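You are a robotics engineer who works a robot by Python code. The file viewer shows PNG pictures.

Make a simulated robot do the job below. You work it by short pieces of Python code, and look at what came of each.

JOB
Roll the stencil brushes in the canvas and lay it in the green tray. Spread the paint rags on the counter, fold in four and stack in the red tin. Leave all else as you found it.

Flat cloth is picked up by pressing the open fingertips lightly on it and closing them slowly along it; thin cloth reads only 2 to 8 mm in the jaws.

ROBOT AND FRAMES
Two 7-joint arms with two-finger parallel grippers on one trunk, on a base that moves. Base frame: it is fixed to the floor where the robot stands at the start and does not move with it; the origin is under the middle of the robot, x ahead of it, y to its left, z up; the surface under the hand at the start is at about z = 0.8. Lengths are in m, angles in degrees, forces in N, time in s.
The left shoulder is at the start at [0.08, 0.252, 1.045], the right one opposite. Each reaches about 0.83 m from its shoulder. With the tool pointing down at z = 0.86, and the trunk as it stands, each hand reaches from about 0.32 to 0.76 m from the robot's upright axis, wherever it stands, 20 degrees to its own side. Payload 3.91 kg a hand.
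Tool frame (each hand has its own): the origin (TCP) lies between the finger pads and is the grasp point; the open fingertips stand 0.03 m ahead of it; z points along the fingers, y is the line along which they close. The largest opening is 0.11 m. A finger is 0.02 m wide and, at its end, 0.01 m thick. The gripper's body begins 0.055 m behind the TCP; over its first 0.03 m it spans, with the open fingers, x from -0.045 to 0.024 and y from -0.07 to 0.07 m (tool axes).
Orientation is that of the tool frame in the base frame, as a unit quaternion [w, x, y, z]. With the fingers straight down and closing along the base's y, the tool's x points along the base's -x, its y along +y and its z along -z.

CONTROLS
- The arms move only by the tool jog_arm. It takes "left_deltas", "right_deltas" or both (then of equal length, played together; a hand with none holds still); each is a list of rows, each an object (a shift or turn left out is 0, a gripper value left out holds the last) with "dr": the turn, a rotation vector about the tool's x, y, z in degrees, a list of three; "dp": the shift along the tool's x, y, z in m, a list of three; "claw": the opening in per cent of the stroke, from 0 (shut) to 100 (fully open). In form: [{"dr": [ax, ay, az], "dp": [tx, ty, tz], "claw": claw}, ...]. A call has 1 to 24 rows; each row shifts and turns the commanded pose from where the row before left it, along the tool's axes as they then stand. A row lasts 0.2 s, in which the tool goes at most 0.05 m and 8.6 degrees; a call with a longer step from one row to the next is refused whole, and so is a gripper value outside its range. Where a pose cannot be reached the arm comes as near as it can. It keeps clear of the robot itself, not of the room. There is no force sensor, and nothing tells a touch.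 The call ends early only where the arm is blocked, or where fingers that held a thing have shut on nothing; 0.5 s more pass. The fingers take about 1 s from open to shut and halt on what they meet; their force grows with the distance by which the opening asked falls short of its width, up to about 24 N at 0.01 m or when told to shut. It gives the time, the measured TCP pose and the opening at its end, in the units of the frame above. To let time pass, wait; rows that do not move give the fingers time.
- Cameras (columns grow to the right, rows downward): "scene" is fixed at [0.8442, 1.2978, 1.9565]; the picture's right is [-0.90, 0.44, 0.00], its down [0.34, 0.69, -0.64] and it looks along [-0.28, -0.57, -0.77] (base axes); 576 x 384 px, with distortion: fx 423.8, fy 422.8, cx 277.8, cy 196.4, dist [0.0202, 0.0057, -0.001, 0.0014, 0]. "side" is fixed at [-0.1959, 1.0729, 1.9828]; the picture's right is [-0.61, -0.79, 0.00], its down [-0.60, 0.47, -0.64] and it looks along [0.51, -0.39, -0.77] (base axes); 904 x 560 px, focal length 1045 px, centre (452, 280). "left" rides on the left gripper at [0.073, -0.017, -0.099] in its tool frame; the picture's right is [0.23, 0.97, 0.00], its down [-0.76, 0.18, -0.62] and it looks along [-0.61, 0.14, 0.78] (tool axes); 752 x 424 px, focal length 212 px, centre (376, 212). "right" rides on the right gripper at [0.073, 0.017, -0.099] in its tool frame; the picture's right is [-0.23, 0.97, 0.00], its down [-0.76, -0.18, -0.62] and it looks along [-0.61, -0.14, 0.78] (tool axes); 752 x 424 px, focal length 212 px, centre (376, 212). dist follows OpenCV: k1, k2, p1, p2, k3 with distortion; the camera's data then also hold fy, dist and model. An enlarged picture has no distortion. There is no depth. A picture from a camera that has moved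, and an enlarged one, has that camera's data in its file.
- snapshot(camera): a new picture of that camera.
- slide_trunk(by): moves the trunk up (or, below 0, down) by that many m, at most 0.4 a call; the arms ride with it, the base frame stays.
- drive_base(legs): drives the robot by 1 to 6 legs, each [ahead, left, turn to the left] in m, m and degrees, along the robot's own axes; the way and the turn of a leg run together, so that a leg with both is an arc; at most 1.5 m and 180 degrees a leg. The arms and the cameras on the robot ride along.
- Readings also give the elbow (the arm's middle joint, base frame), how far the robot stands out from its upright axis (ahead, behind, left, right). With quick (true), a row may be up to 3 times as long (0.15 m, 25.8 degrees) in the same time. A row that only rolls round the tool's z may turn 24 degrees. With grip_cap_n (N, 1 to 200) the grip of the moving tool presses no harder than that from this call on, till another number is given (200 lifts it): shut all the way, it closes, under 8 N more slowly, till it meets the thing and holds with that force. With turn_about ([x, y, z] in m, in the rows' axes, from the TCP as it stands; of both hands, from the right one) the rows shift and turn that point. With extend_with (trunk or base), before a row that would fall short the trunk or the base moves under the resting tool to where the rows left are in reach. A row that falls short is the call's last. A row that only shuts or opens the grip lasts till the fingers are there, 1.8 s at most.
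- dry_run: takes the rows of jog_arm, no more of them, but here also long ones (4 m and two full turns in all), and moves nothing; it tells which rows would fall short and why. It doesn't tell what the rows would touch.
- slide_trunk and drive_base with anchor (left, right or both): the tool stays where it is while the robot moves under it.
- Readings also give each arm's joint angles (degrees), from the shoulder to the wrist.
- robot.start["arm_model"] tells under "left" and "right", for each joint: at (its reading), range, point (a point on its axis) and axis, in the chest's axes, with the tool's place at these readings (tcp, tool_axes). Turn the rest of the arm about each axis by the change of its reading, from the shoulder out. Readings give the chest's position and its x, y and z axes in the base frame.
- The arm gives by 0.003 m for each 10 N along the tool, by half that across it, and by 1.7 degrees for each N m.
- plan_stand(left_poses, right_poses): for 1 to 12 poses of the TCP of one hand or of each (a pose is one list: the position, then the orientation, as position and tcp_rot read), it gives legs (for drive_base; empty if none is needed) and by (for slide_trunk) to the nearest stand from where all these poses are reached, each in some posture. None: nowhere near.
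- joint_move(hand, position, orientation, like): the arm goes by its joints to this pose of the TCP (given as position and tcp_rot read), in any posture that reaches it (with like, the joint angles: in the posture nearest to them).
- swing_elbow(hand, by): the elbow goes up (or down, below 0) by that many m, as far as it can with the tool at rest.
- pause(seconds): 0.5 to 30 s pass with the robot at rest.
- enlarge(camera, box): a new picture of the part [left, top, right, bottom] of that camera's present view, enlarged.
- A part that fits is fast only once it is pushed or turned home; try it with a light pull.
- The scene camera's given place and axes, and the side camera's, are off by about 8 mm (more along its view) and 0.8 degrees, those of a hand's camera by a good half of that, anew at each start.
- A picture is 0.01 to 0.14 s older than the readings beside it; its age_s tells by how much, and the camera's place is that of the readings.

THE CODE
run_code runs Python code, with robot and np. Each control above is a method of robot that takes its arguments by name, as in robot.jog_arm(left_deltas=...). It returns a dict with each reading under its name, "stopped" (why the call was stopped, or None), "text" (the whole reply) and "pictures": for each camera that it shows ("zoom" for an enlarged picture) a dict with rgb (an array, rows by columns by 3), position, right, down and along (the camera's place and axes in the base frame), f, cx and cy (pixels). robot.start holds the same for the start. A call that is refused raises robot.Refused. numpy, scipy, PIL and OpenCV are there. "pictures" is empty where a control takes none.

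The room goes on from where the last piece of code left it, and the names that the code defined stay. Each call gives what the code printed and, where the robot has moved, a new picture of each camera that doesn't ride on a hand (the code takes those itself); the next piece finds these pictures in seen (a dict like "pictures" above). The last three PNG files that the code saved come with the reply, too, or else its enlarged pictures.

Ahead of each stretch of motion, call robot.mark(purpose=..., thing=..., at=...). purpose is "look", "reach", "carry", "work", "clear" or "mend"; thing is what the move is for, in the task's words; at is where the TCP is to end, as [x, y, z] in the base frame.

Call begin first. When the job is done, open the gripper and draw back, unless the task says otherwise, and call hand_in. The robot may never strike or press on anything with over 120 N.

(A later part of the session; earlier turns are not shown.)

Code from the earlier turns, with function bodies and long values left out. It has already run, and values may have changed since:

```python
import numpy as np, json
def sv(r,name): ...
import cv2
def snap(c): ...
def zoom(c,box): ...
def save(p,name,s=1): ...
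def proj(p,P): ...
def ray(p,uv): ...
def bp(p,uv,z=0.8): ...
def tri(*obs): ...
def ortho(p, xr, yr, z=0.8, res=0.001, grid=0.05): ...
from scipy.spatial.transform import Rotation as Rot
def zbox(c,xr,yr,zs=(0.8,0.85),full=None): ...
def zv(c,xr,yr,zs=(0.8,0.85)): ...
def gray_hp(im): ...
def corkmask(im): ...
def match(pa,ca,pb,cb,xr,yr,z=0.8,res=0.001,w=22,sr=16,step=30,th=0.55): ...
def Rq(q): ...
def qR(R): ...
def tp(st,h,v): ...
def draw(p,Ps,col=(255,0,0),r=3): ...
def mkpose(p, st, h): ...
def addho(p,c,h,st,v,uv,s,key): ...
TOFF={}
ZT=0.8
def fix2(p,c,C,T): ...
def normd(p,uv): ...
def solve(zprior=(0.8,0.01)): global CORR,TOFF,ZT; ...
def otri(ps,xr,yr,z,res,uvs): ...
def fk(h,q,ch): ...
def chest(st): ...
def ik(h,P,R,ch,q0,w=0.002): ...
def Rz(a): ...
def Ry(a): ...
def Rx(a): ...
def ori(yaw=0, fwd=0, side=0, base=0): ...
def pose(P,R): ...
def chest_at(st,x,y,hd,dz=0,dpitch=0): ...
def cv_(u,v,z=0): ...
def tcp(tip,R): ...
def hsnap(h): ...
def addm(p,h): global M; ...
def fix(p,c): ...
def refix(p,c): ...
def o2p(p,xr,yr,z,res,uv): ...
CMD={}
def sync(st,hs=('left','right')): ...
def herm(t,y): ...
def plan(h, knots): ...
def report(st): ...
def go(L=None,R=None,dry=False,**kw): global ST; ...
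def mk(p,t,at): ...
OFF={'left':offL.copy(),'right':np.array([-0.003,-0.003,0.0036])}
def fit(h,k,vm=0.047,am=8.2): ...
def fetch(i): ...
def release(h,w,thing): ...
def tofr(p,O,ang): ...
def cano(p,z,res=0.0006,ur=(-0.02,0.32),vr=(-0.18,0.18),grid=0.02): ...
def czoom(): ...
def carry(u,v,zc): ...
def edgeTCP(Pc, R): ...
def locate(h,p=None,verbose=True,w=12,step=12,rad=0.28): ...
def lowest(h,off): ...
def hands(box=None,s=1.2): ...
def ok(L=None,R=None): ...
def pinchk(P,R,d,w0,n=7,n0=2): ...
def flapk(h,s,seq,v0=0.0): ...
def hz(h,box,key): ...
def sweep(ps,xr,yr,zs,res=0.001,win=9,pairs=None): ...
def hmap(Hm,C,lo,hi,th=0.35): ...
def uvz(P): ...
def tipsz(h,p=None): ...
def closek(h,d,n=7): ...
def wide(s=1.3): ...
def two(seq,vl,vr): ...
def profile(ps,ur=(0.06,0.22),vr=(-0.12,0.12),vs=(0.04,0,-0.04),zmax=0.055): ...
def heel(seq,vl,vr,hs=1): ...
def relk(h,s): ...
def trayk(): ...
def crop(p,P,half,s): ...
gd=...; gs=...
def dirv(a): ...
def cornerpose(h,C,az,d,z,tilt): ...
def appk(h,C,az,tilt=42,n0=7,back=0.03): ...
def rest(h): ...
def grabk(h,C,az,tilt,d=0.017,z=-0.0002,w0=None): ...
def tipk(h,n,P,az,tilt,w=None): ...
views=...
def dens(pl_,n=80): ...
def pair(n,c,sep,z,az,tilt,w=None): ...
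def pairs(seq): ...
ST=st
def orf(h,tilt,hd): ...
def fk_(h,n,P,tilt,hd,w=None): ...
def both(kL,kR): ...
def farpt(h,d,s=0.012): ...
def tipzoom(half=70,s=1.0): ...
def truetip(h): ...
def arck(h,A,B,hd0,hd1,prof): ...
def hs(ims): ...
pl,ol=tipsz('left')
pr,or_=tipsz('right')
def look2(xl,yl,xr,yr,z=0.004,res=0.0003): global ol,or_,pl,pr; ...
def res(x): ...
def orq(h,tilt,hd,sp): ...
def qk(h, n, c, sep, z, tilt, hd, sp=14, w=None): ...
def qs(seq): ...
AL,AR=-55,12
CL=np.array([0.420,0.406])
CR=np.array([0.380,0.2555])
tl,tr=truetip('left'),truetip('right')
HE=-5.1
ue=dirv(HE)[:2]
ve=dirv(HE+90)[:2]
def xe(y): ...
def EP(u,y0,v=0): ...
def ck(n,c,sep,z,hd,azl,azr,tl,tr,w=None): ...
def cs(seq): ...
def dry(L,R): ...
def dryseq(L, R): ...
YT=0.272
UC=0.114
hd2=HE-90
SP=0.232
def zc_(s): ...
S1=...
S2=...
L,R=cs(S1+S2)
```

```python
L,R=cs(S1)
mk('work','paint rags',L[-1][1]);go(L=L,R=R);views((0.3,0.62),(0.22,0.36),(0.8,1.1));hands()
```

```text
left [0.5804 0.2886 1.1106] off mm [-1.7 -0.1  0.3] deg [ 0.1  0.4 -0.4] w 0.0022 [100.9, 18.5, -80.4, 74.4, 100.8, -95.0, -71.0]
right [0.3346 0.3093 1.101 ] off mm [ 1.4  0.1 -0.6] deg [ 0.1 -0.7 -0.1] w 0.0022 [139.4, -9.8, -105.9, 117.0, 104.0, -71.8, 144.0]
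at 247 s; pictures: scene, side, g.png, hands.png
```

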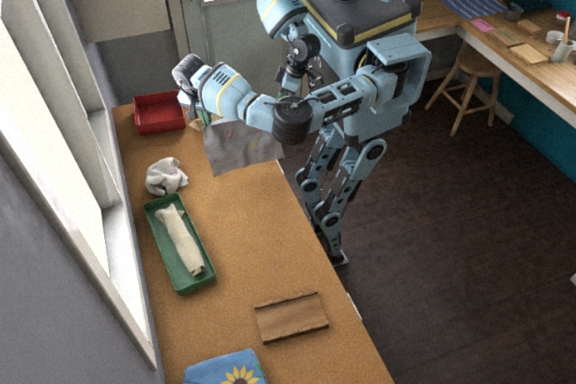

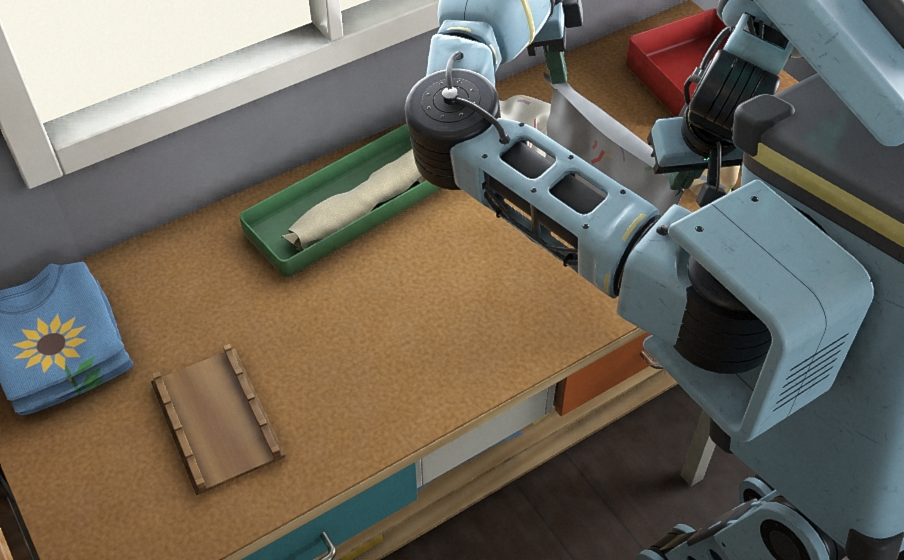

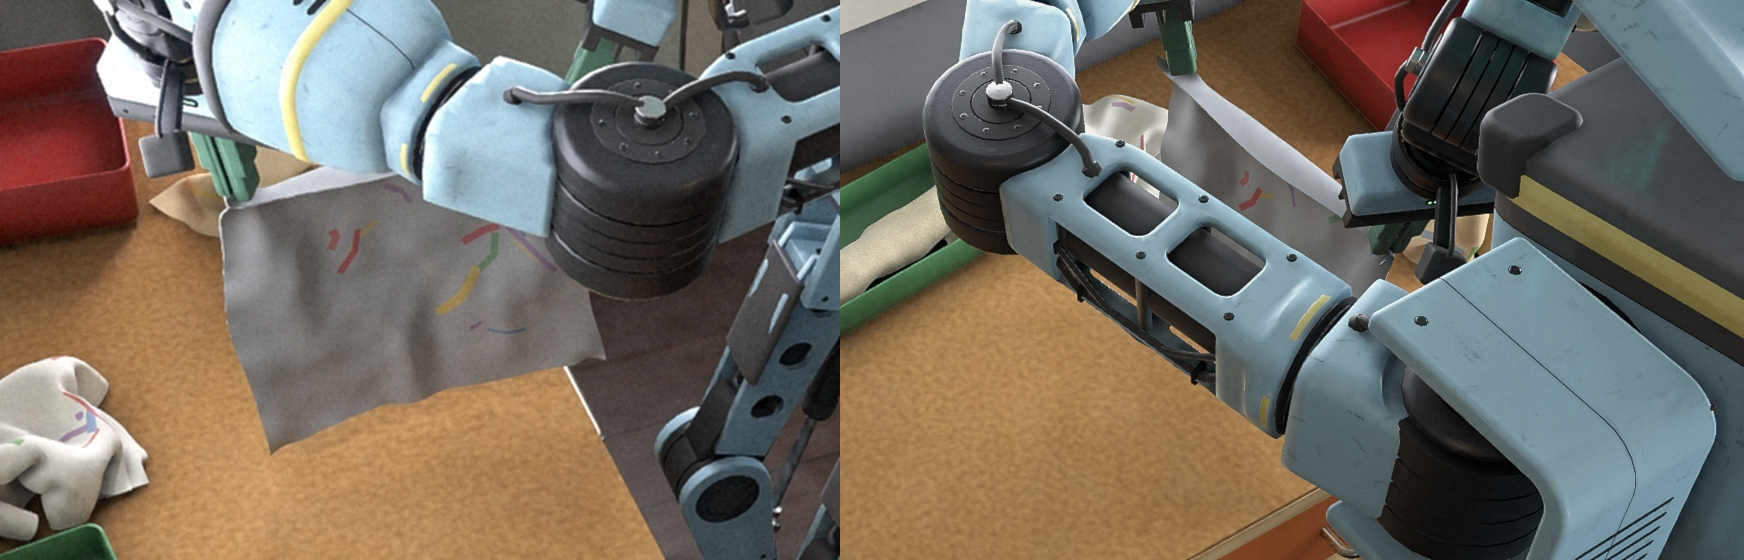

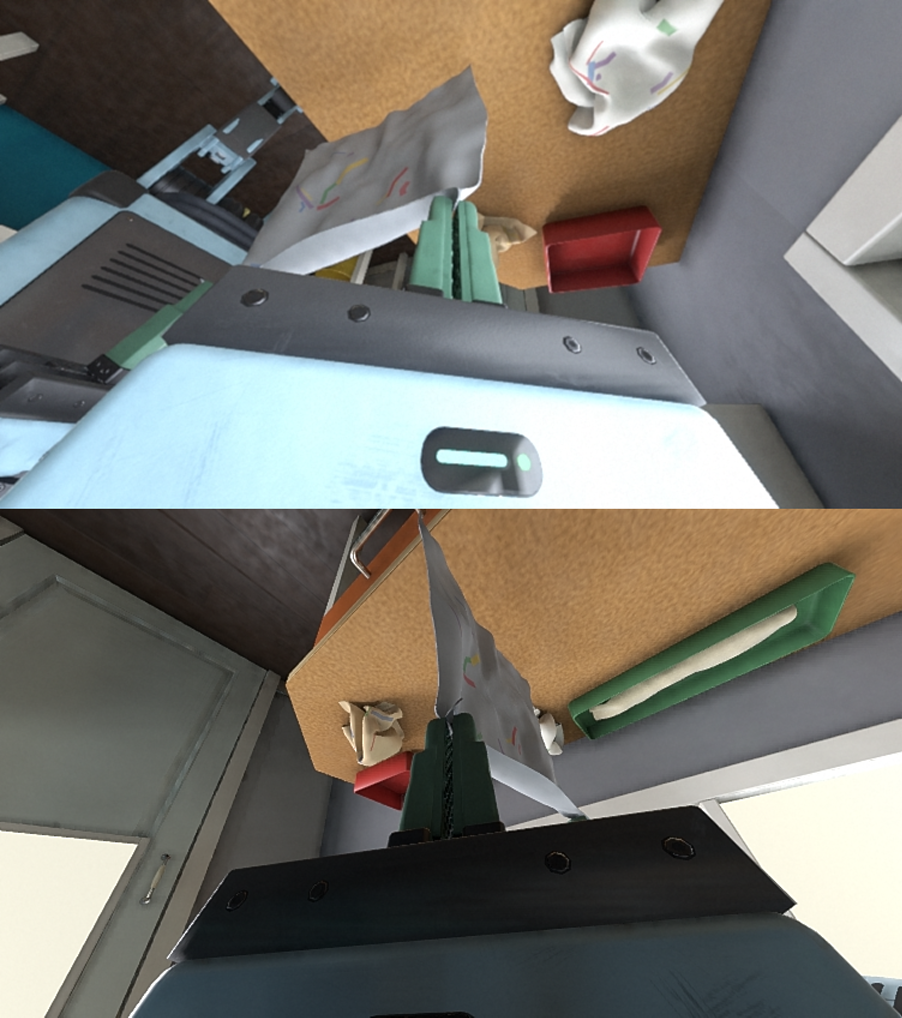

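```python
pl=fix(hsnap('left'),'left');pr=fix(hsnap('right'),'right')
for q in (pl,pr): TOFF[q['key']]=np.r_[OFF['left' if q is pl else 'right'],0,0,0]
pl=fix(pl,'left');pr=fix(pr,'right')
s=576/840
print(tri((gs,(272*s,453*s)),(pl,(471/1.2,65/1.2))));print(tri((gs,(605*s,358*s)),(pl,(305/1.2,151/1.2))))
L,R=cs(S2)
mk('work','paint rags',L[-1][1]);go(L=L,R=R);views((0.3,0.62),(0.1,0.3),(0.8,0.85));hands()
```

```text
(array([0.57933056, 0.27669193, 0.81333805]), [0.0032, 0.0032])
(array([0.3165199 , 0.31334636, 0.8374922 ]), [0.0052, 0.0052])
left [0.5791 0.2203 0.8556] off mm [0.7 0.4 0.6] deg [-0.1 -0.3  0.2] w 0.002 [78.5, 2.3, -86.3, 45.5, 94.1, -74.2, -89.0]
right [0.3266 0.2396 0.8464] off mm [2.3 0.7 0.1] deg [ 0.  -0.7 -0.1] w 0.0022 [86.5, -2.2, -123.7, 115.4, 48.4, -92.4, 155.1]
at 251 s; pictures: scene, side, g.png, hands.png
```

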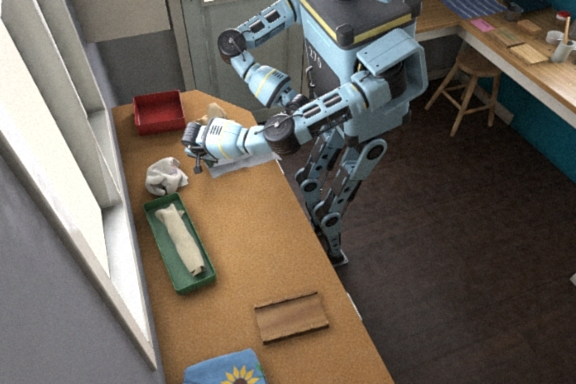

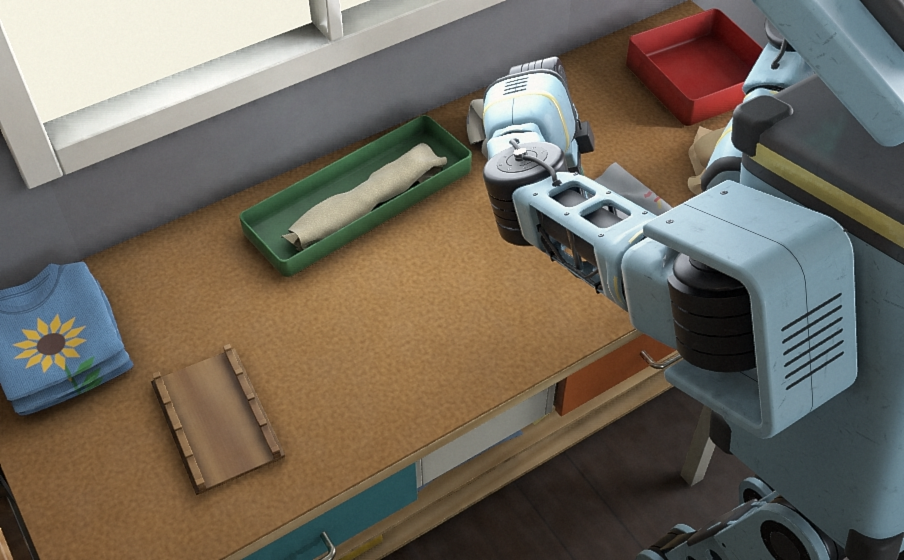

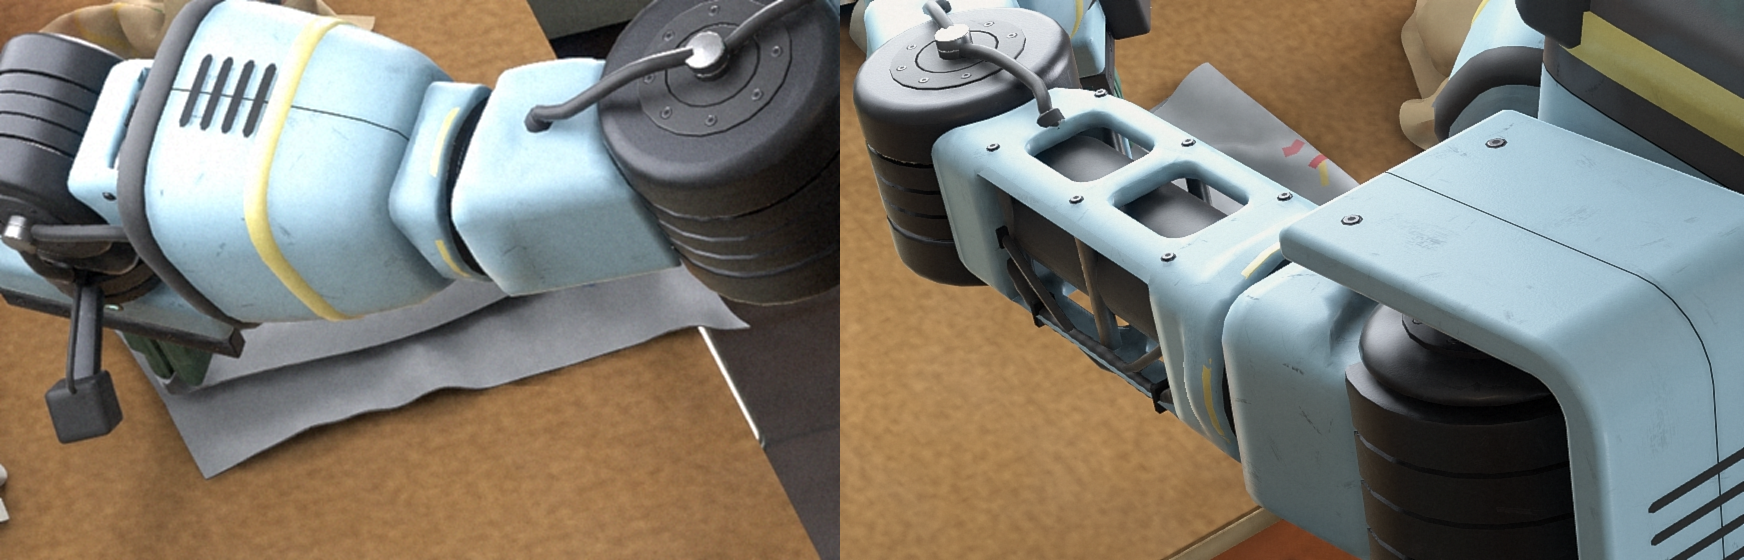

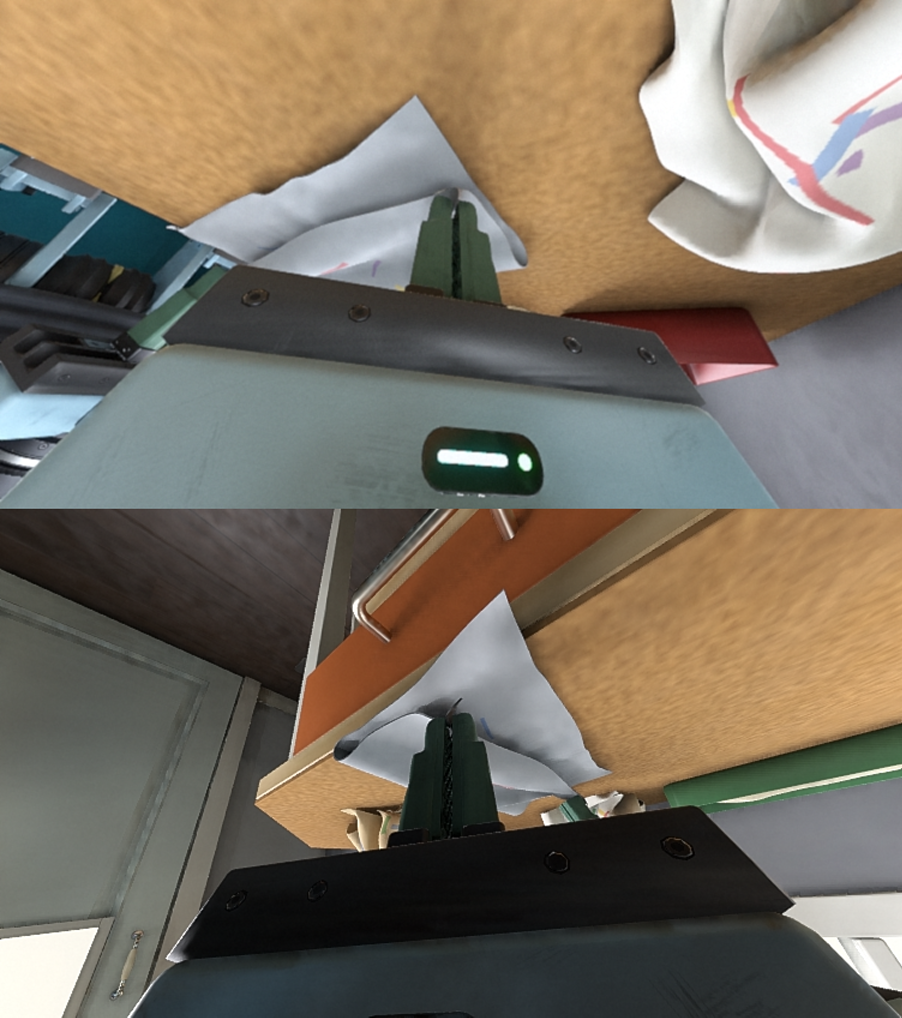

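```python
look2((0.40,0.64),(0.10,0.32),(0.29,0.53),(0.10,0.32),z=0.002,res=0.0003)
a=zoom('left',[150,60,470,260])['rgb'];b=zoom('right',[260,50,560,270])['rgb']
save(hs([a,b]),'tips',1.25)
p=zv('scene',(0.31,0.61),(0.2,0.3),(0.8,0.83));save(ortho(p,(0.28,0.64),(0.15,0.33),ZT+0.002,0.0004,0.02),'o')
print(tp(ST,'left',(0,0,0.03))+ol,tp(ST,'right',(0,0,0.03))+or_)
```

```text
left n 408 tip offset mm [ 2.   4.3 -4. ] rot [ 0.74 -0.93 -0.37] sd [0.1 0.1 0.1] rms 0.17
right n 354 tip offset mm [ 2.3 -0.1  5.3] rot [ 0.03 -0.22 -0.3 ] sd [0.1 0.2 0.1] rms 0.11
[0.57354495 0.21630146 0.82376332] [0.34058884 0.23292668 0.82487211]
at 251 s; pictures: o2.png, tips.png, o.png
```

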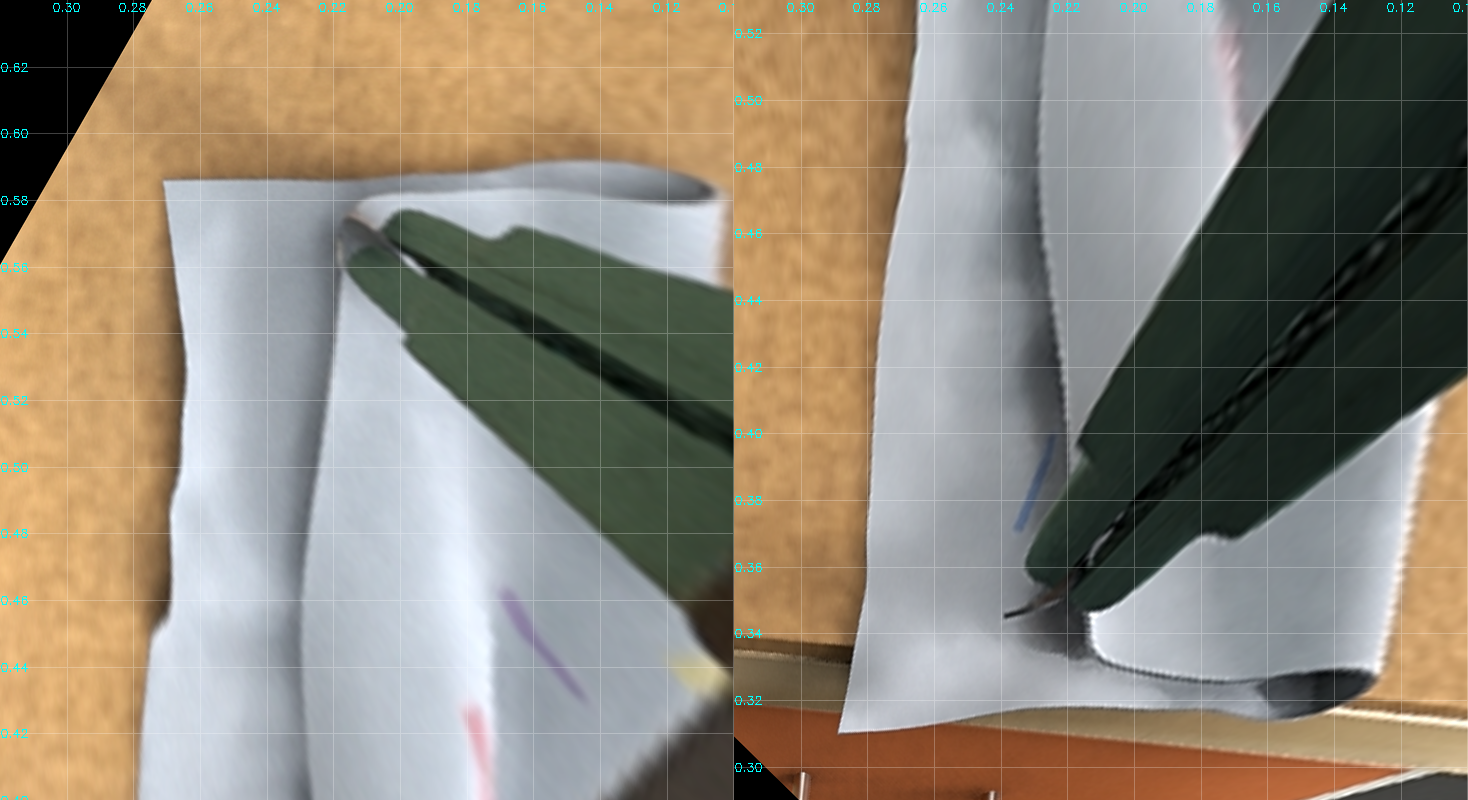

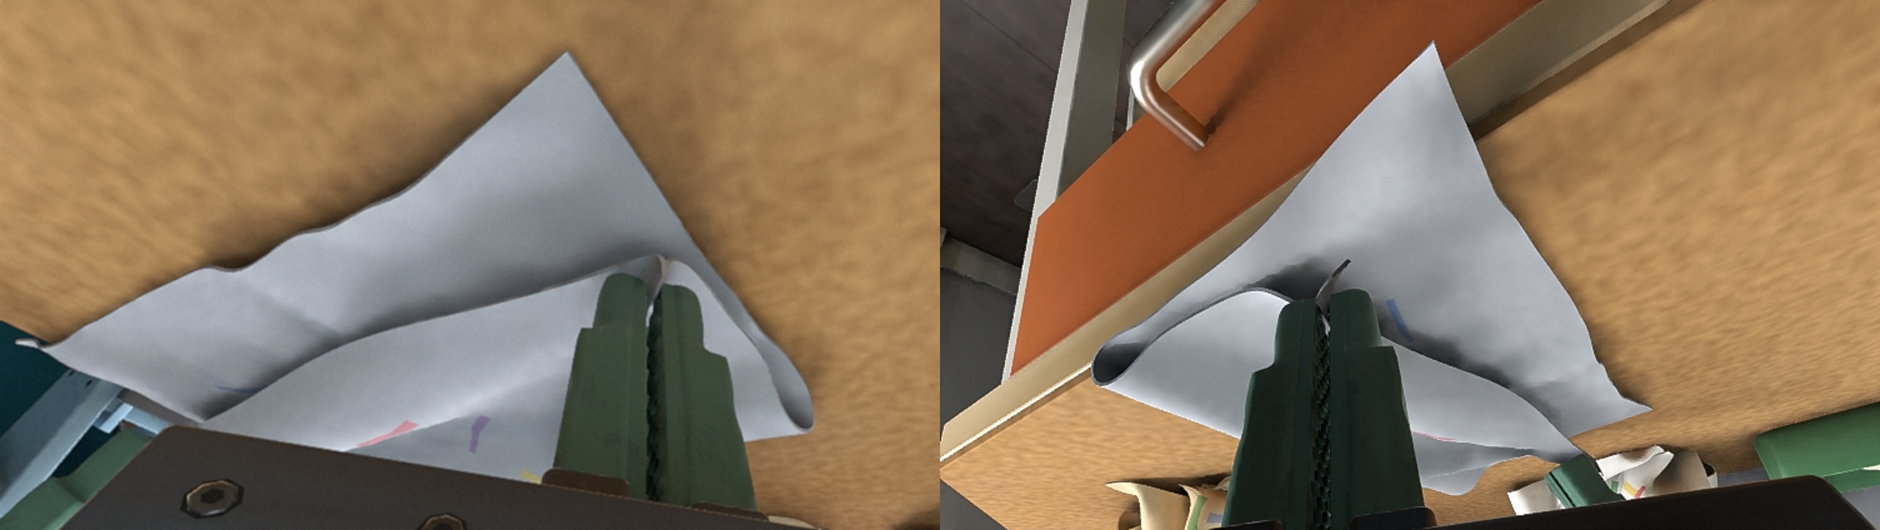

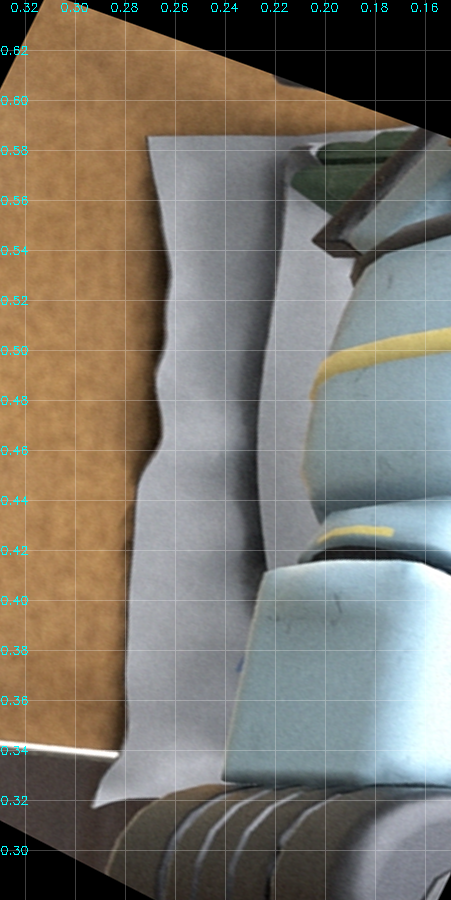

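```python
OFF['left']=ol.copy();OFF['right']=or_.copy()
tl,tr=truetip('left'),truetip('right')
a=tl[:2]+0.038*ve+[-0.006,0];b=tr[:2]+0.033*ve+[-0.006,0]
L=[tipk('left',3,(*(a-0.008*ve),0.027),hd2-34,26),tipk('left',2,(*(a+0.002*ve),0.021),hd2-32,30),tipk('left',2,(*a,0.013),hd2-32,30),(2,None,None,0.028),(1,None,None,None)]
R=[tipk('right',3,(*(b-0.008*ve),0.027),hd2+62,26),tipk('right',2,(*(b+0.002*ve),0.021),hd2+62,27),tipk('right',2,(*b,0.013),hd2+62,27),(2,None,None,0.028),(1,None,None,None)]
L.append(tipk('left',3,(*(a+0.012*ve+[0.004,0]),0.05),hd2-32,26));R.append(tipk('right',3,(*(b+0.004*ve+[-0.008,0]),0.05),hd2+66,26))
L,R=both(L,R)
if dry(L,R):
    mk('work','paint rags',L[2][1]);go(L=L[:3],R=R[:3]);mk('clear','paint rags',L[-1][1]);go(L=L[3:],R=R[3:])
    look2((0.40,0.64),(0.10,0.32),(0.29,0.53),(0.10,0.32),z=0.003,res=0.0003);hands()
```

```text
13 every row is in reach
left [0.5791 0.2621 0.8449] off mm [1.1 0.3 0.7] deg [ 0.1 -0.1 -0. ] w 0.002 [74.6, 10.3, -81.4, 49.6, 98.3, -73.5, -90.3]
right [0.3254 0.2738 0.8356] off mm [ 1.6  0.5 -0. ] deg [ 0.3 -0.3 -0.2] w 0.0022 [83.4, -7.8, -122.3, 107.8, 50.3, -93.7, 156.1]
left [0.5827 0.2729 0.8827] off mm [0.7 0.6 0.6] deg [ 0.1 -0.2 -0.1] w 0.0279 [79.2, 14.6, -84.1, 59.1, 97.4, -74.4, -83.0]
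right [0.318  0.2762 0.8729] off mm [ 1.9 -0.   0. ] deg [-0.3 -0.5 -0.2] w 0.0282 [86.8, -7.3, -118.7, 113.8, 53.0, -96.5, 154.1]
left n 442 tip offset mm [ 0.9  3.7 -4.7] rot [ 0.73 -0.78 -0.26] sd [0.1 0.1 0.1] rms 0.16
right n 381 tip offset mm [ 1.9 -0.6  5.2] rot [ 0.07 -0.17 -0.26] sd [0.1 0.2 0.1] rms 0.13
at 255 s; pictures: scene, side, o2.png, hands.png
```

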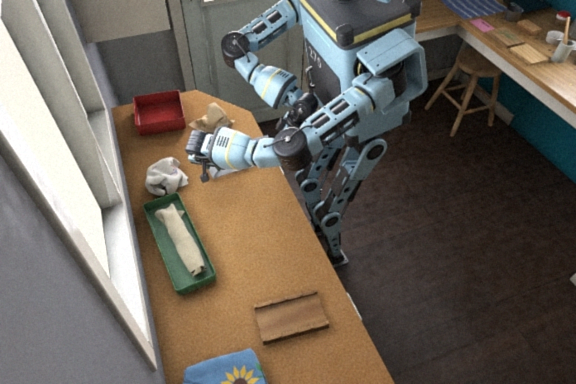

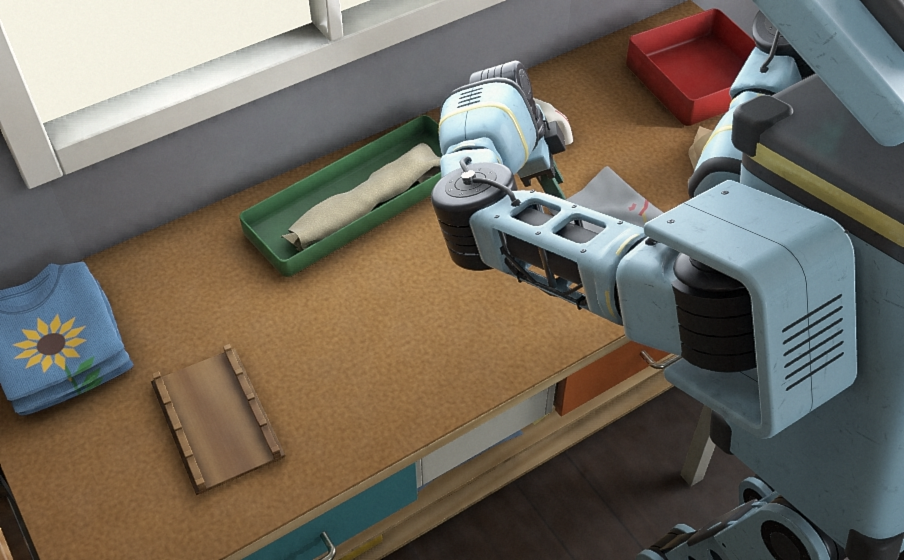

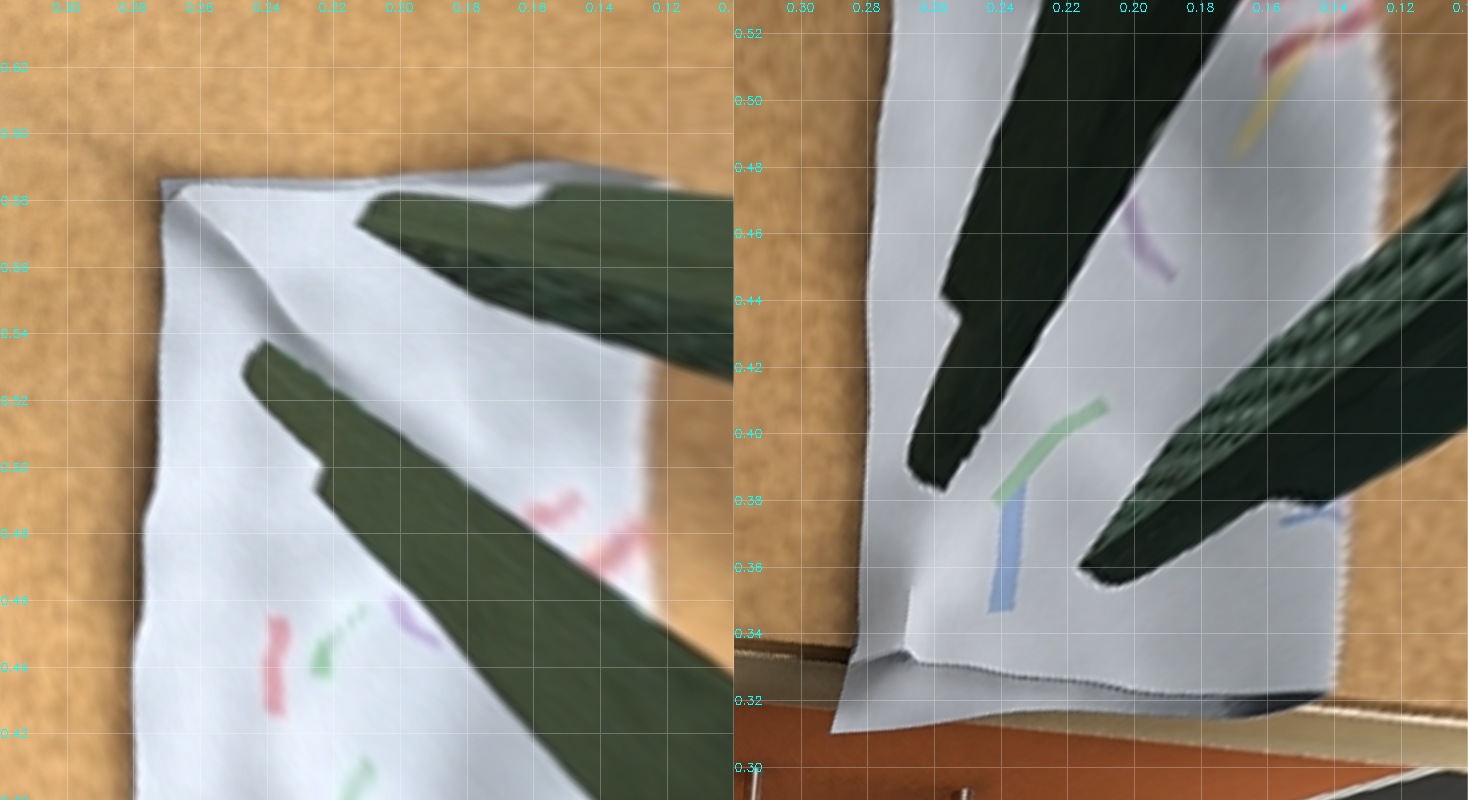

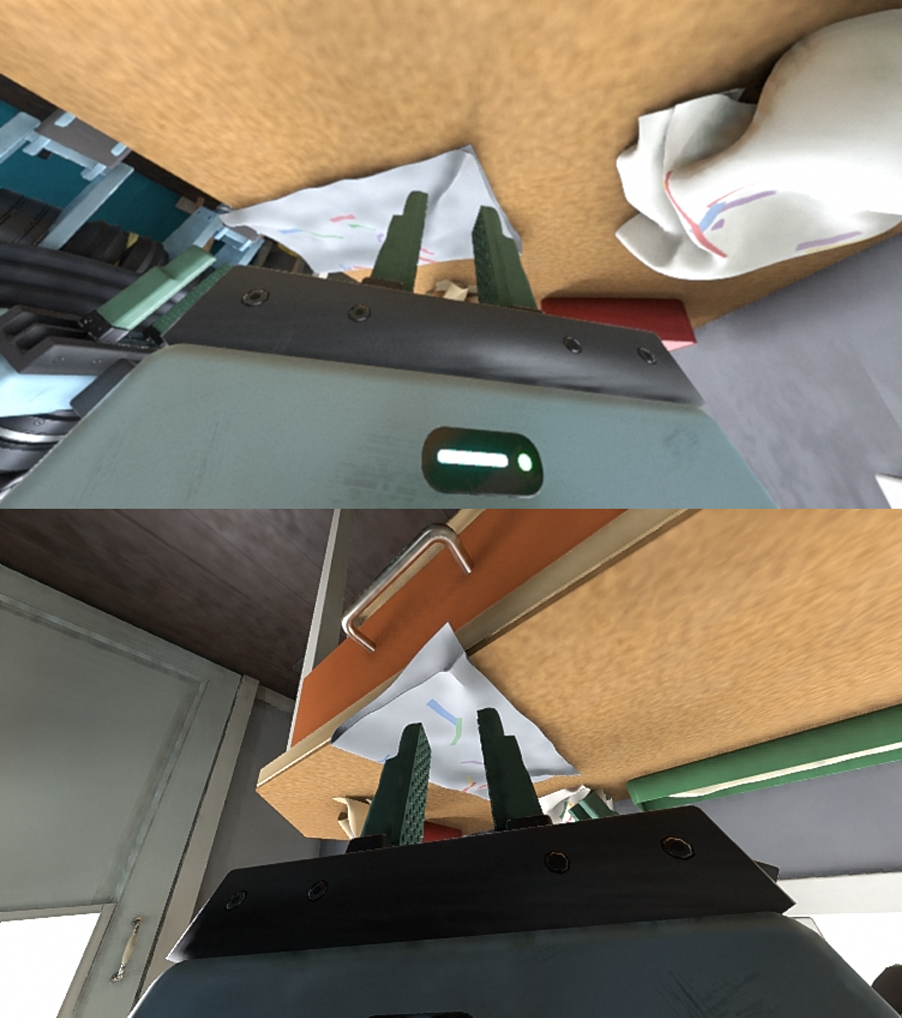

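```python
def xe(y): return 0.3128+0.089*y
YS=0.213
for back in(0.0,0.06,0.10,0.14):
  for th in(50,58):
    sh=back*ue
    L,R=qs([(5,EP(0.02,YS)+sh+[0.05,0],0.2,0.1,20,-40,10),(5,EP(-0.05,YS)+sh,0.12,0.04,th,HE,14),(5,EP(-0.015,YS)+sh,0.097,-0.015,th,HE,14)])
    print(back,th,end=' ');dryseq(L,R)
```

```text
0.0 50 left hand would fall short: row 2, 3 (row 2: the arm would meet the robot's body; short by 0.042 m and 9.0 degrees; no clear posture reaches the last pose from here; it does with the base -0.141 m ahead and -0.141 to the left; it does with the tool turned by [-19.0, 2.0, -23.0] degrees about the base axes; with extend_with the robot looks for a place from which the rows are in reach)
right hand would fall short: row 2, 3 (row 2: the arm would meet the robot's body; short by 0.047 m and 22.0 degrees; another posture of the arm reaches the last pose; with extend_with the robot looks for a place from which the rows are in reach)
0.0 58 left hand would fall short: row 2, 3 (row 2: the arm would meet the robot's body; short by 0.052 m and 12.0 degrees; no clear posture reaches the last pose from here; it does with the base -0.071 m ahead and -0.071 to the left; it does with the tool turned by [-17.0, -19.0, -15.0] degrees about the base axes; with extend_with the robot looks for a place from which the rows are in reach)
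right hand would fall short: row 2, 3 (row 2: the arm would meet the robot's body; short by 0.057 m and 29.0 degrees; no clear posture reaches the last pose from here; it does with the base 0.071 m ahead and 0.071 to the left; it does with the tool turned by [2.0, -15.0, -2.0] degrees about the base axes; with extend_with the robot looks for a place from which the rows are in reach)
0.06 50 every row is in reach
0.06 58 left hand would fall short: row 2 (row 2: the arm would meet the robot's body; short by 0.004 m and 1.0 degrees; no clear posture reaches the last pose from here; it does with the base -0.071 m ahead and -0.071 to the left; it does with the tool turned by [5.0, -21.0, 21.0] degrees about the base axes; with extend_with the robot looks for a place from which the rows are in reach)
0.1 50 every row is in reach
0.1 58 every row is in reach
0.14 50 every row is in reach
0.14 58 every row is in reach
at 255 s; pictures: scene, side
```

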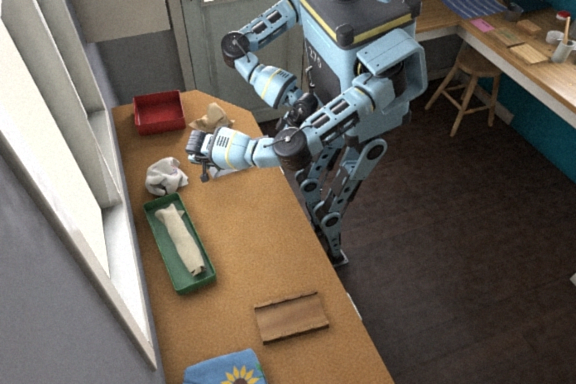

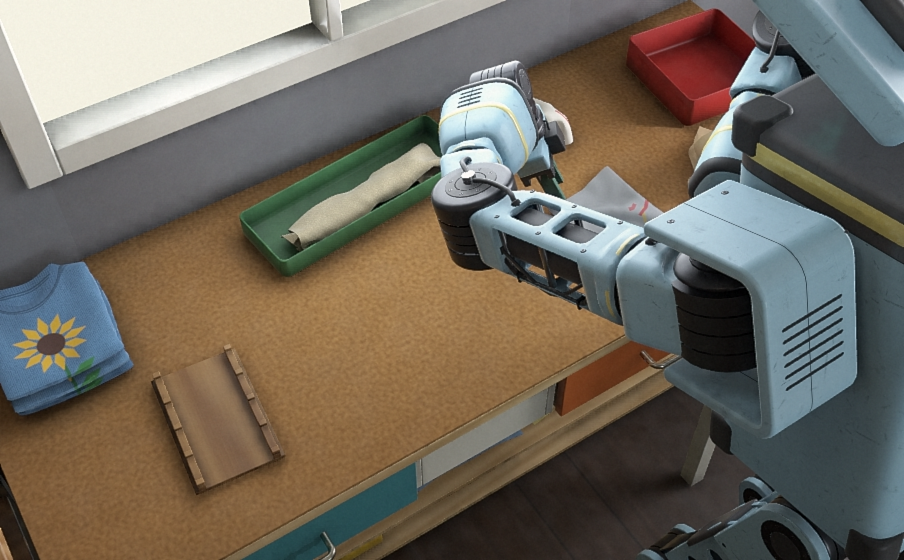

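```python
mk('reach','paint rags',(0.26,0.26,0.85))
st=robot.drive_base(legs=[[-0.11,-0.025,0]]);ST=st;sync(st);print(st['robot x, y, heading'],st['stopped'])
OFF['left']=np.array([-0.003,0,-0.001]);OFF['right']=np.array([0.002,0,0.0055])
TH=56
L,R=qs([(6,EP(0.0,YS+0.02),0.19,0.07,22,-45,10,0.04),(5,EP(-0.045,YS+0.005),0.125,0.05,46,HE-8,14,0.045),(3,EP(-0.05,YS),0.10,0.028,TH,HE,14)])
print([k[0] for k in L])
if dry(L,R):
    go(L=L,R=R)
    pl,ol=locate('left');pr,or_=locate('right');hands();views((0.28,0.62),(0.1,0.32),(0.78,0.85))
```

```text
[-0.0475, 0.2641, -5.1] None
[11, 6, 3]
20 every row is in reach
left [0.2665 0.2775 0.8459] off mm [ 0.5  0.9 -0.6] deg [-0.1  0.1 -0.3] w 0.0451 [38.1, 31.5, -91.5, 122.2, -30.3, -77.1, 0.8]
right [0.2507 0.1625 0.8404] off mm [-0.1 -0.1  0.4] deg [0. 0. 0.] w 0.0442 [85.1, 9.3, -146.0, 123.7, -9.2, -95.6, 53.5]
left n 19 tip offset mm [-4.5 -2.2 -1. ] rot [ 0.12  0.05 -0.95] sd [1.7 1.1 1.2] rms 0.15
right n 95 tip offset mm [3.3 0.3 5.9] rot [ 0.11 -0.31 -0.74] sd [0.6 0.5 0.4] rms 0.11
at 261 s; pictures: scene, side, hands.png, g.png
```

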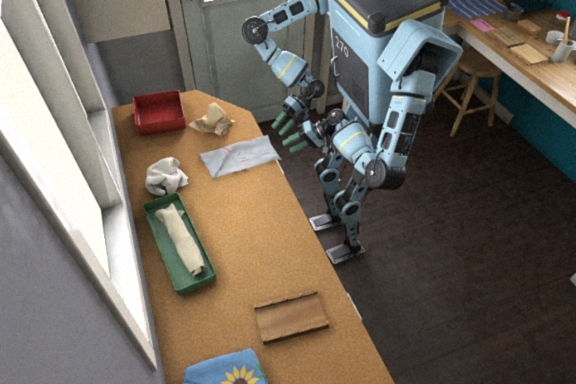

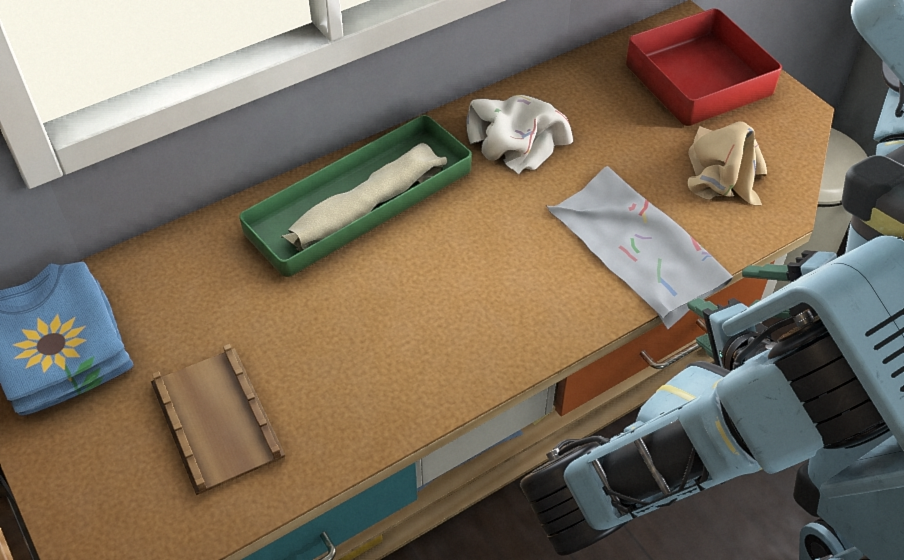

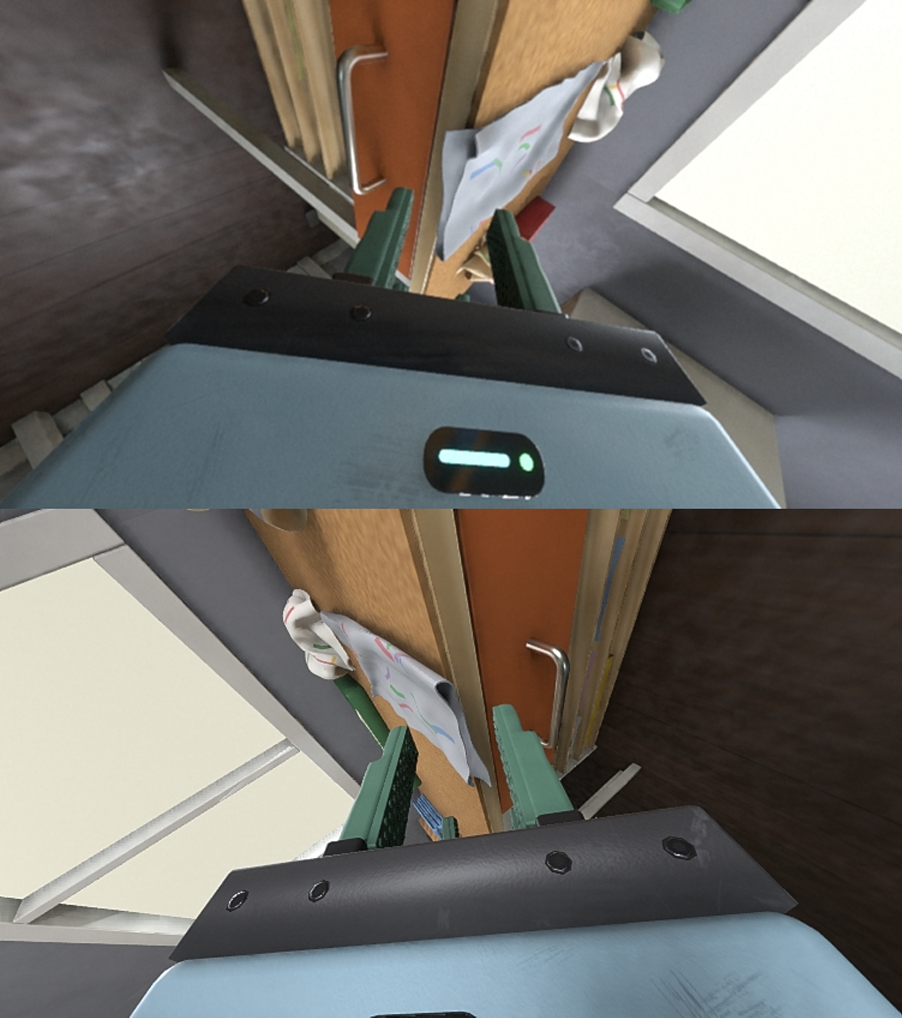

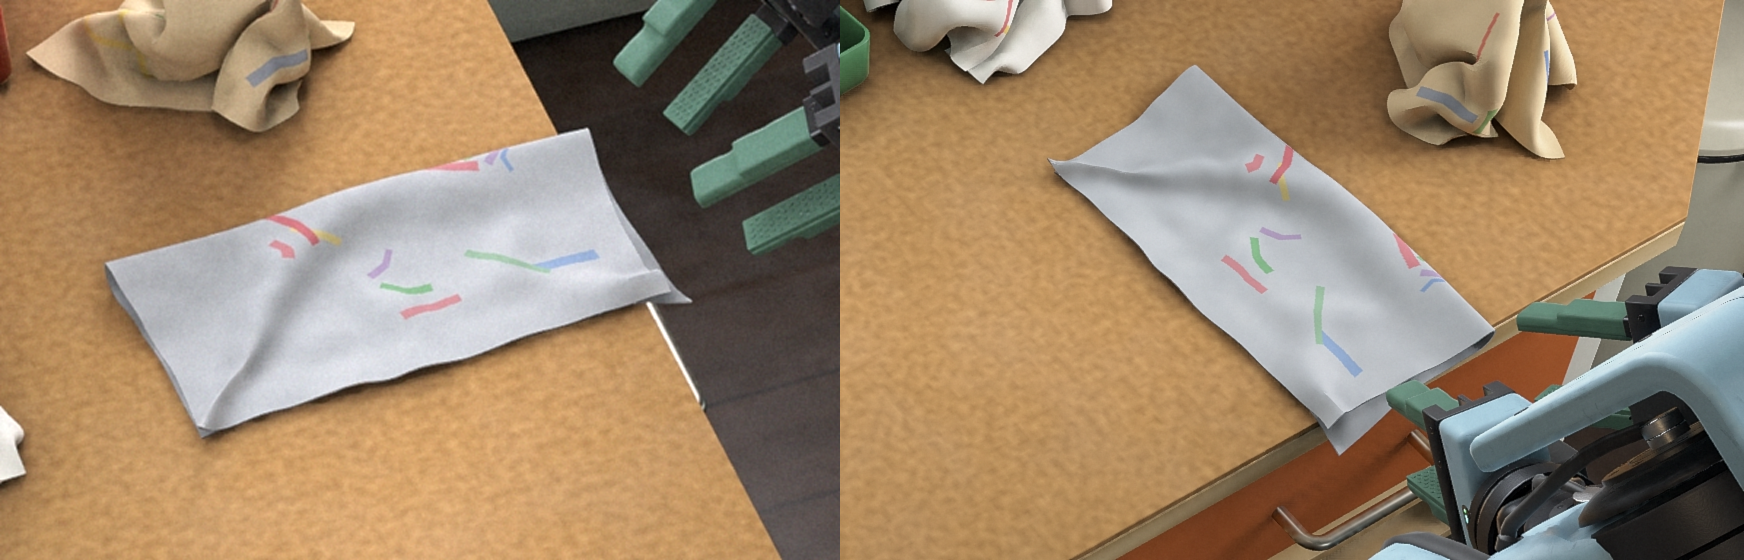

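```python
s=576/840
for n,a,b in(('T',(671,292),(1337,428)),('B',(691,302),(1340,455)),('F',(587,130),(1495,330)),('farL',(203,436),(1049,158)),('farF',(106,263),(1196,66))):
    P,e=tri((gs,(a[0]*s,a[1]*s)),(gd,(b[0]-840,b[1])));print(n,np.round(P,4),'u',round(P[0]-xe(P[1]),4),'z',round(P[2]-ZT,4),e)
def overlay(p,lines):
    im=p['rgb'].copy()
    for (u,z),col in lines:
        for y in np.arange(0.05,0.42,0.01):
            q=proj(p,np.array([xe(y)+u,y,ZT+z]));cv2.circle(im,(int(q[0]),int(q[1])),1,col,-1)
    return im
ln=[((0,0),(255,0,0)),((0,-0.02),(0,255,0)),((0,-0.04),(0,255,255))]
a=hz('left',[280,0,520,200],pl['key']);b=hz('right',[280,0,520,200],pr['key']);c=zv('side',(0.31,0.36),(0.25,0.38),(0.76,0.81))
save(hs([overlay(a,ln),overlay(b,ln)]),'tips',1.2);save(overlay(c,ln),'g')
```

```text
T [0.3252 0.2827 0.8056] u -0.0128 z 0.0044 [0.0017, 0.0017]
B [0.3148 0.2877 0.7962] u -0.0236 z -0.0049 [0.0003, 0.0003]
F [0.3148 0.159  0.8148] u -0.0121 z 0.0136 [0.0003, 0.0003]
farL [0.5877 0.2768 0.8143] u 0.2502 z 0.0131 [0.0027, 0.0027]
farF [0.5901 0.1435 0.8166] u 0.2645 z 0.0154 [0.0001, 0.0001]
at 261 s; pictures: tips.png, g.png
```

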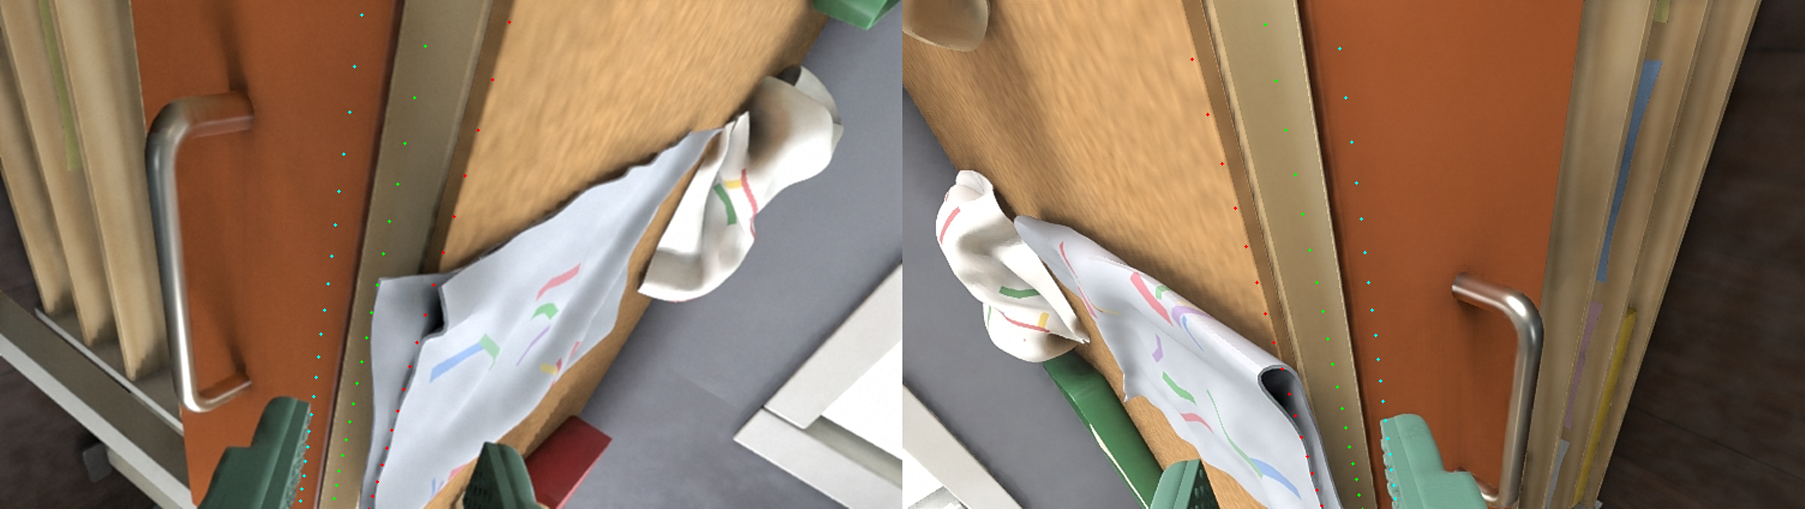

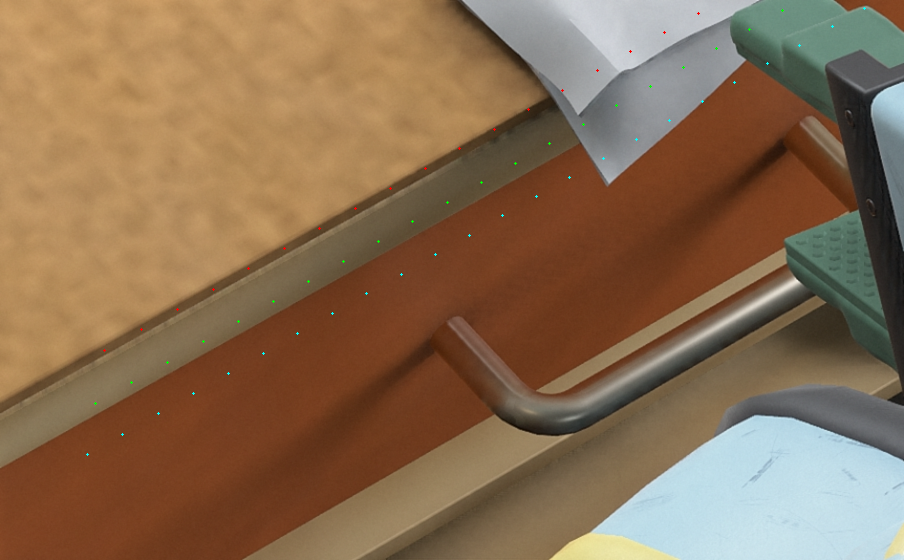

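```python
OFF['left']=np.array([-0.0045,-0.001,-0.001]);OFF['right']=or_.copy()
YS=0.22;SQ=0.096
def sk(n,u,z,w,setw=False,ys=None,th=None):
    th=th or TH;a=np.radians(th)
    return (n,EP(u-w/2*np.cos(a),ys or YS),SQ,z-w/2*np.sin(a),th,HE,14,w if setw else None)
w0=0.045
seq=[sk(2,-0.02,0.022,w0),sk(3,0.013,0.010,w0),sk(2,0.0135,0.0014,w0),sk(3,-0.001,0.0014,w0)]
L,R=qs(seq)
if dry(L,R):
    mk('reach','paint rags',L[-1][1]);go(L=L,R=R);tipzoom(120);views((0.28,0.40),(0.13,0.31),(0.77,0.83))
```

```text
10 every row is in reach
left [0.3064 0.2793 0.8031] off mm [ 2.2 -0.1  1.9] deg [-0.2 -0.5 -0.1] w 0.0464 [39.5, 30.7, -90.5, 111.1, -30.5, -67.8, 5.5]
right [0.2886 0.1681 0.7957] off mm [2.  0.1 1.4] deg [-0.  -0.5  0.1] w 0.0455 [67.2, 23.4, -125.5, 111.2, -21.9, -80.3, 33.3]
at 264 s; pictures: scene, side, tips.png, g.png
```

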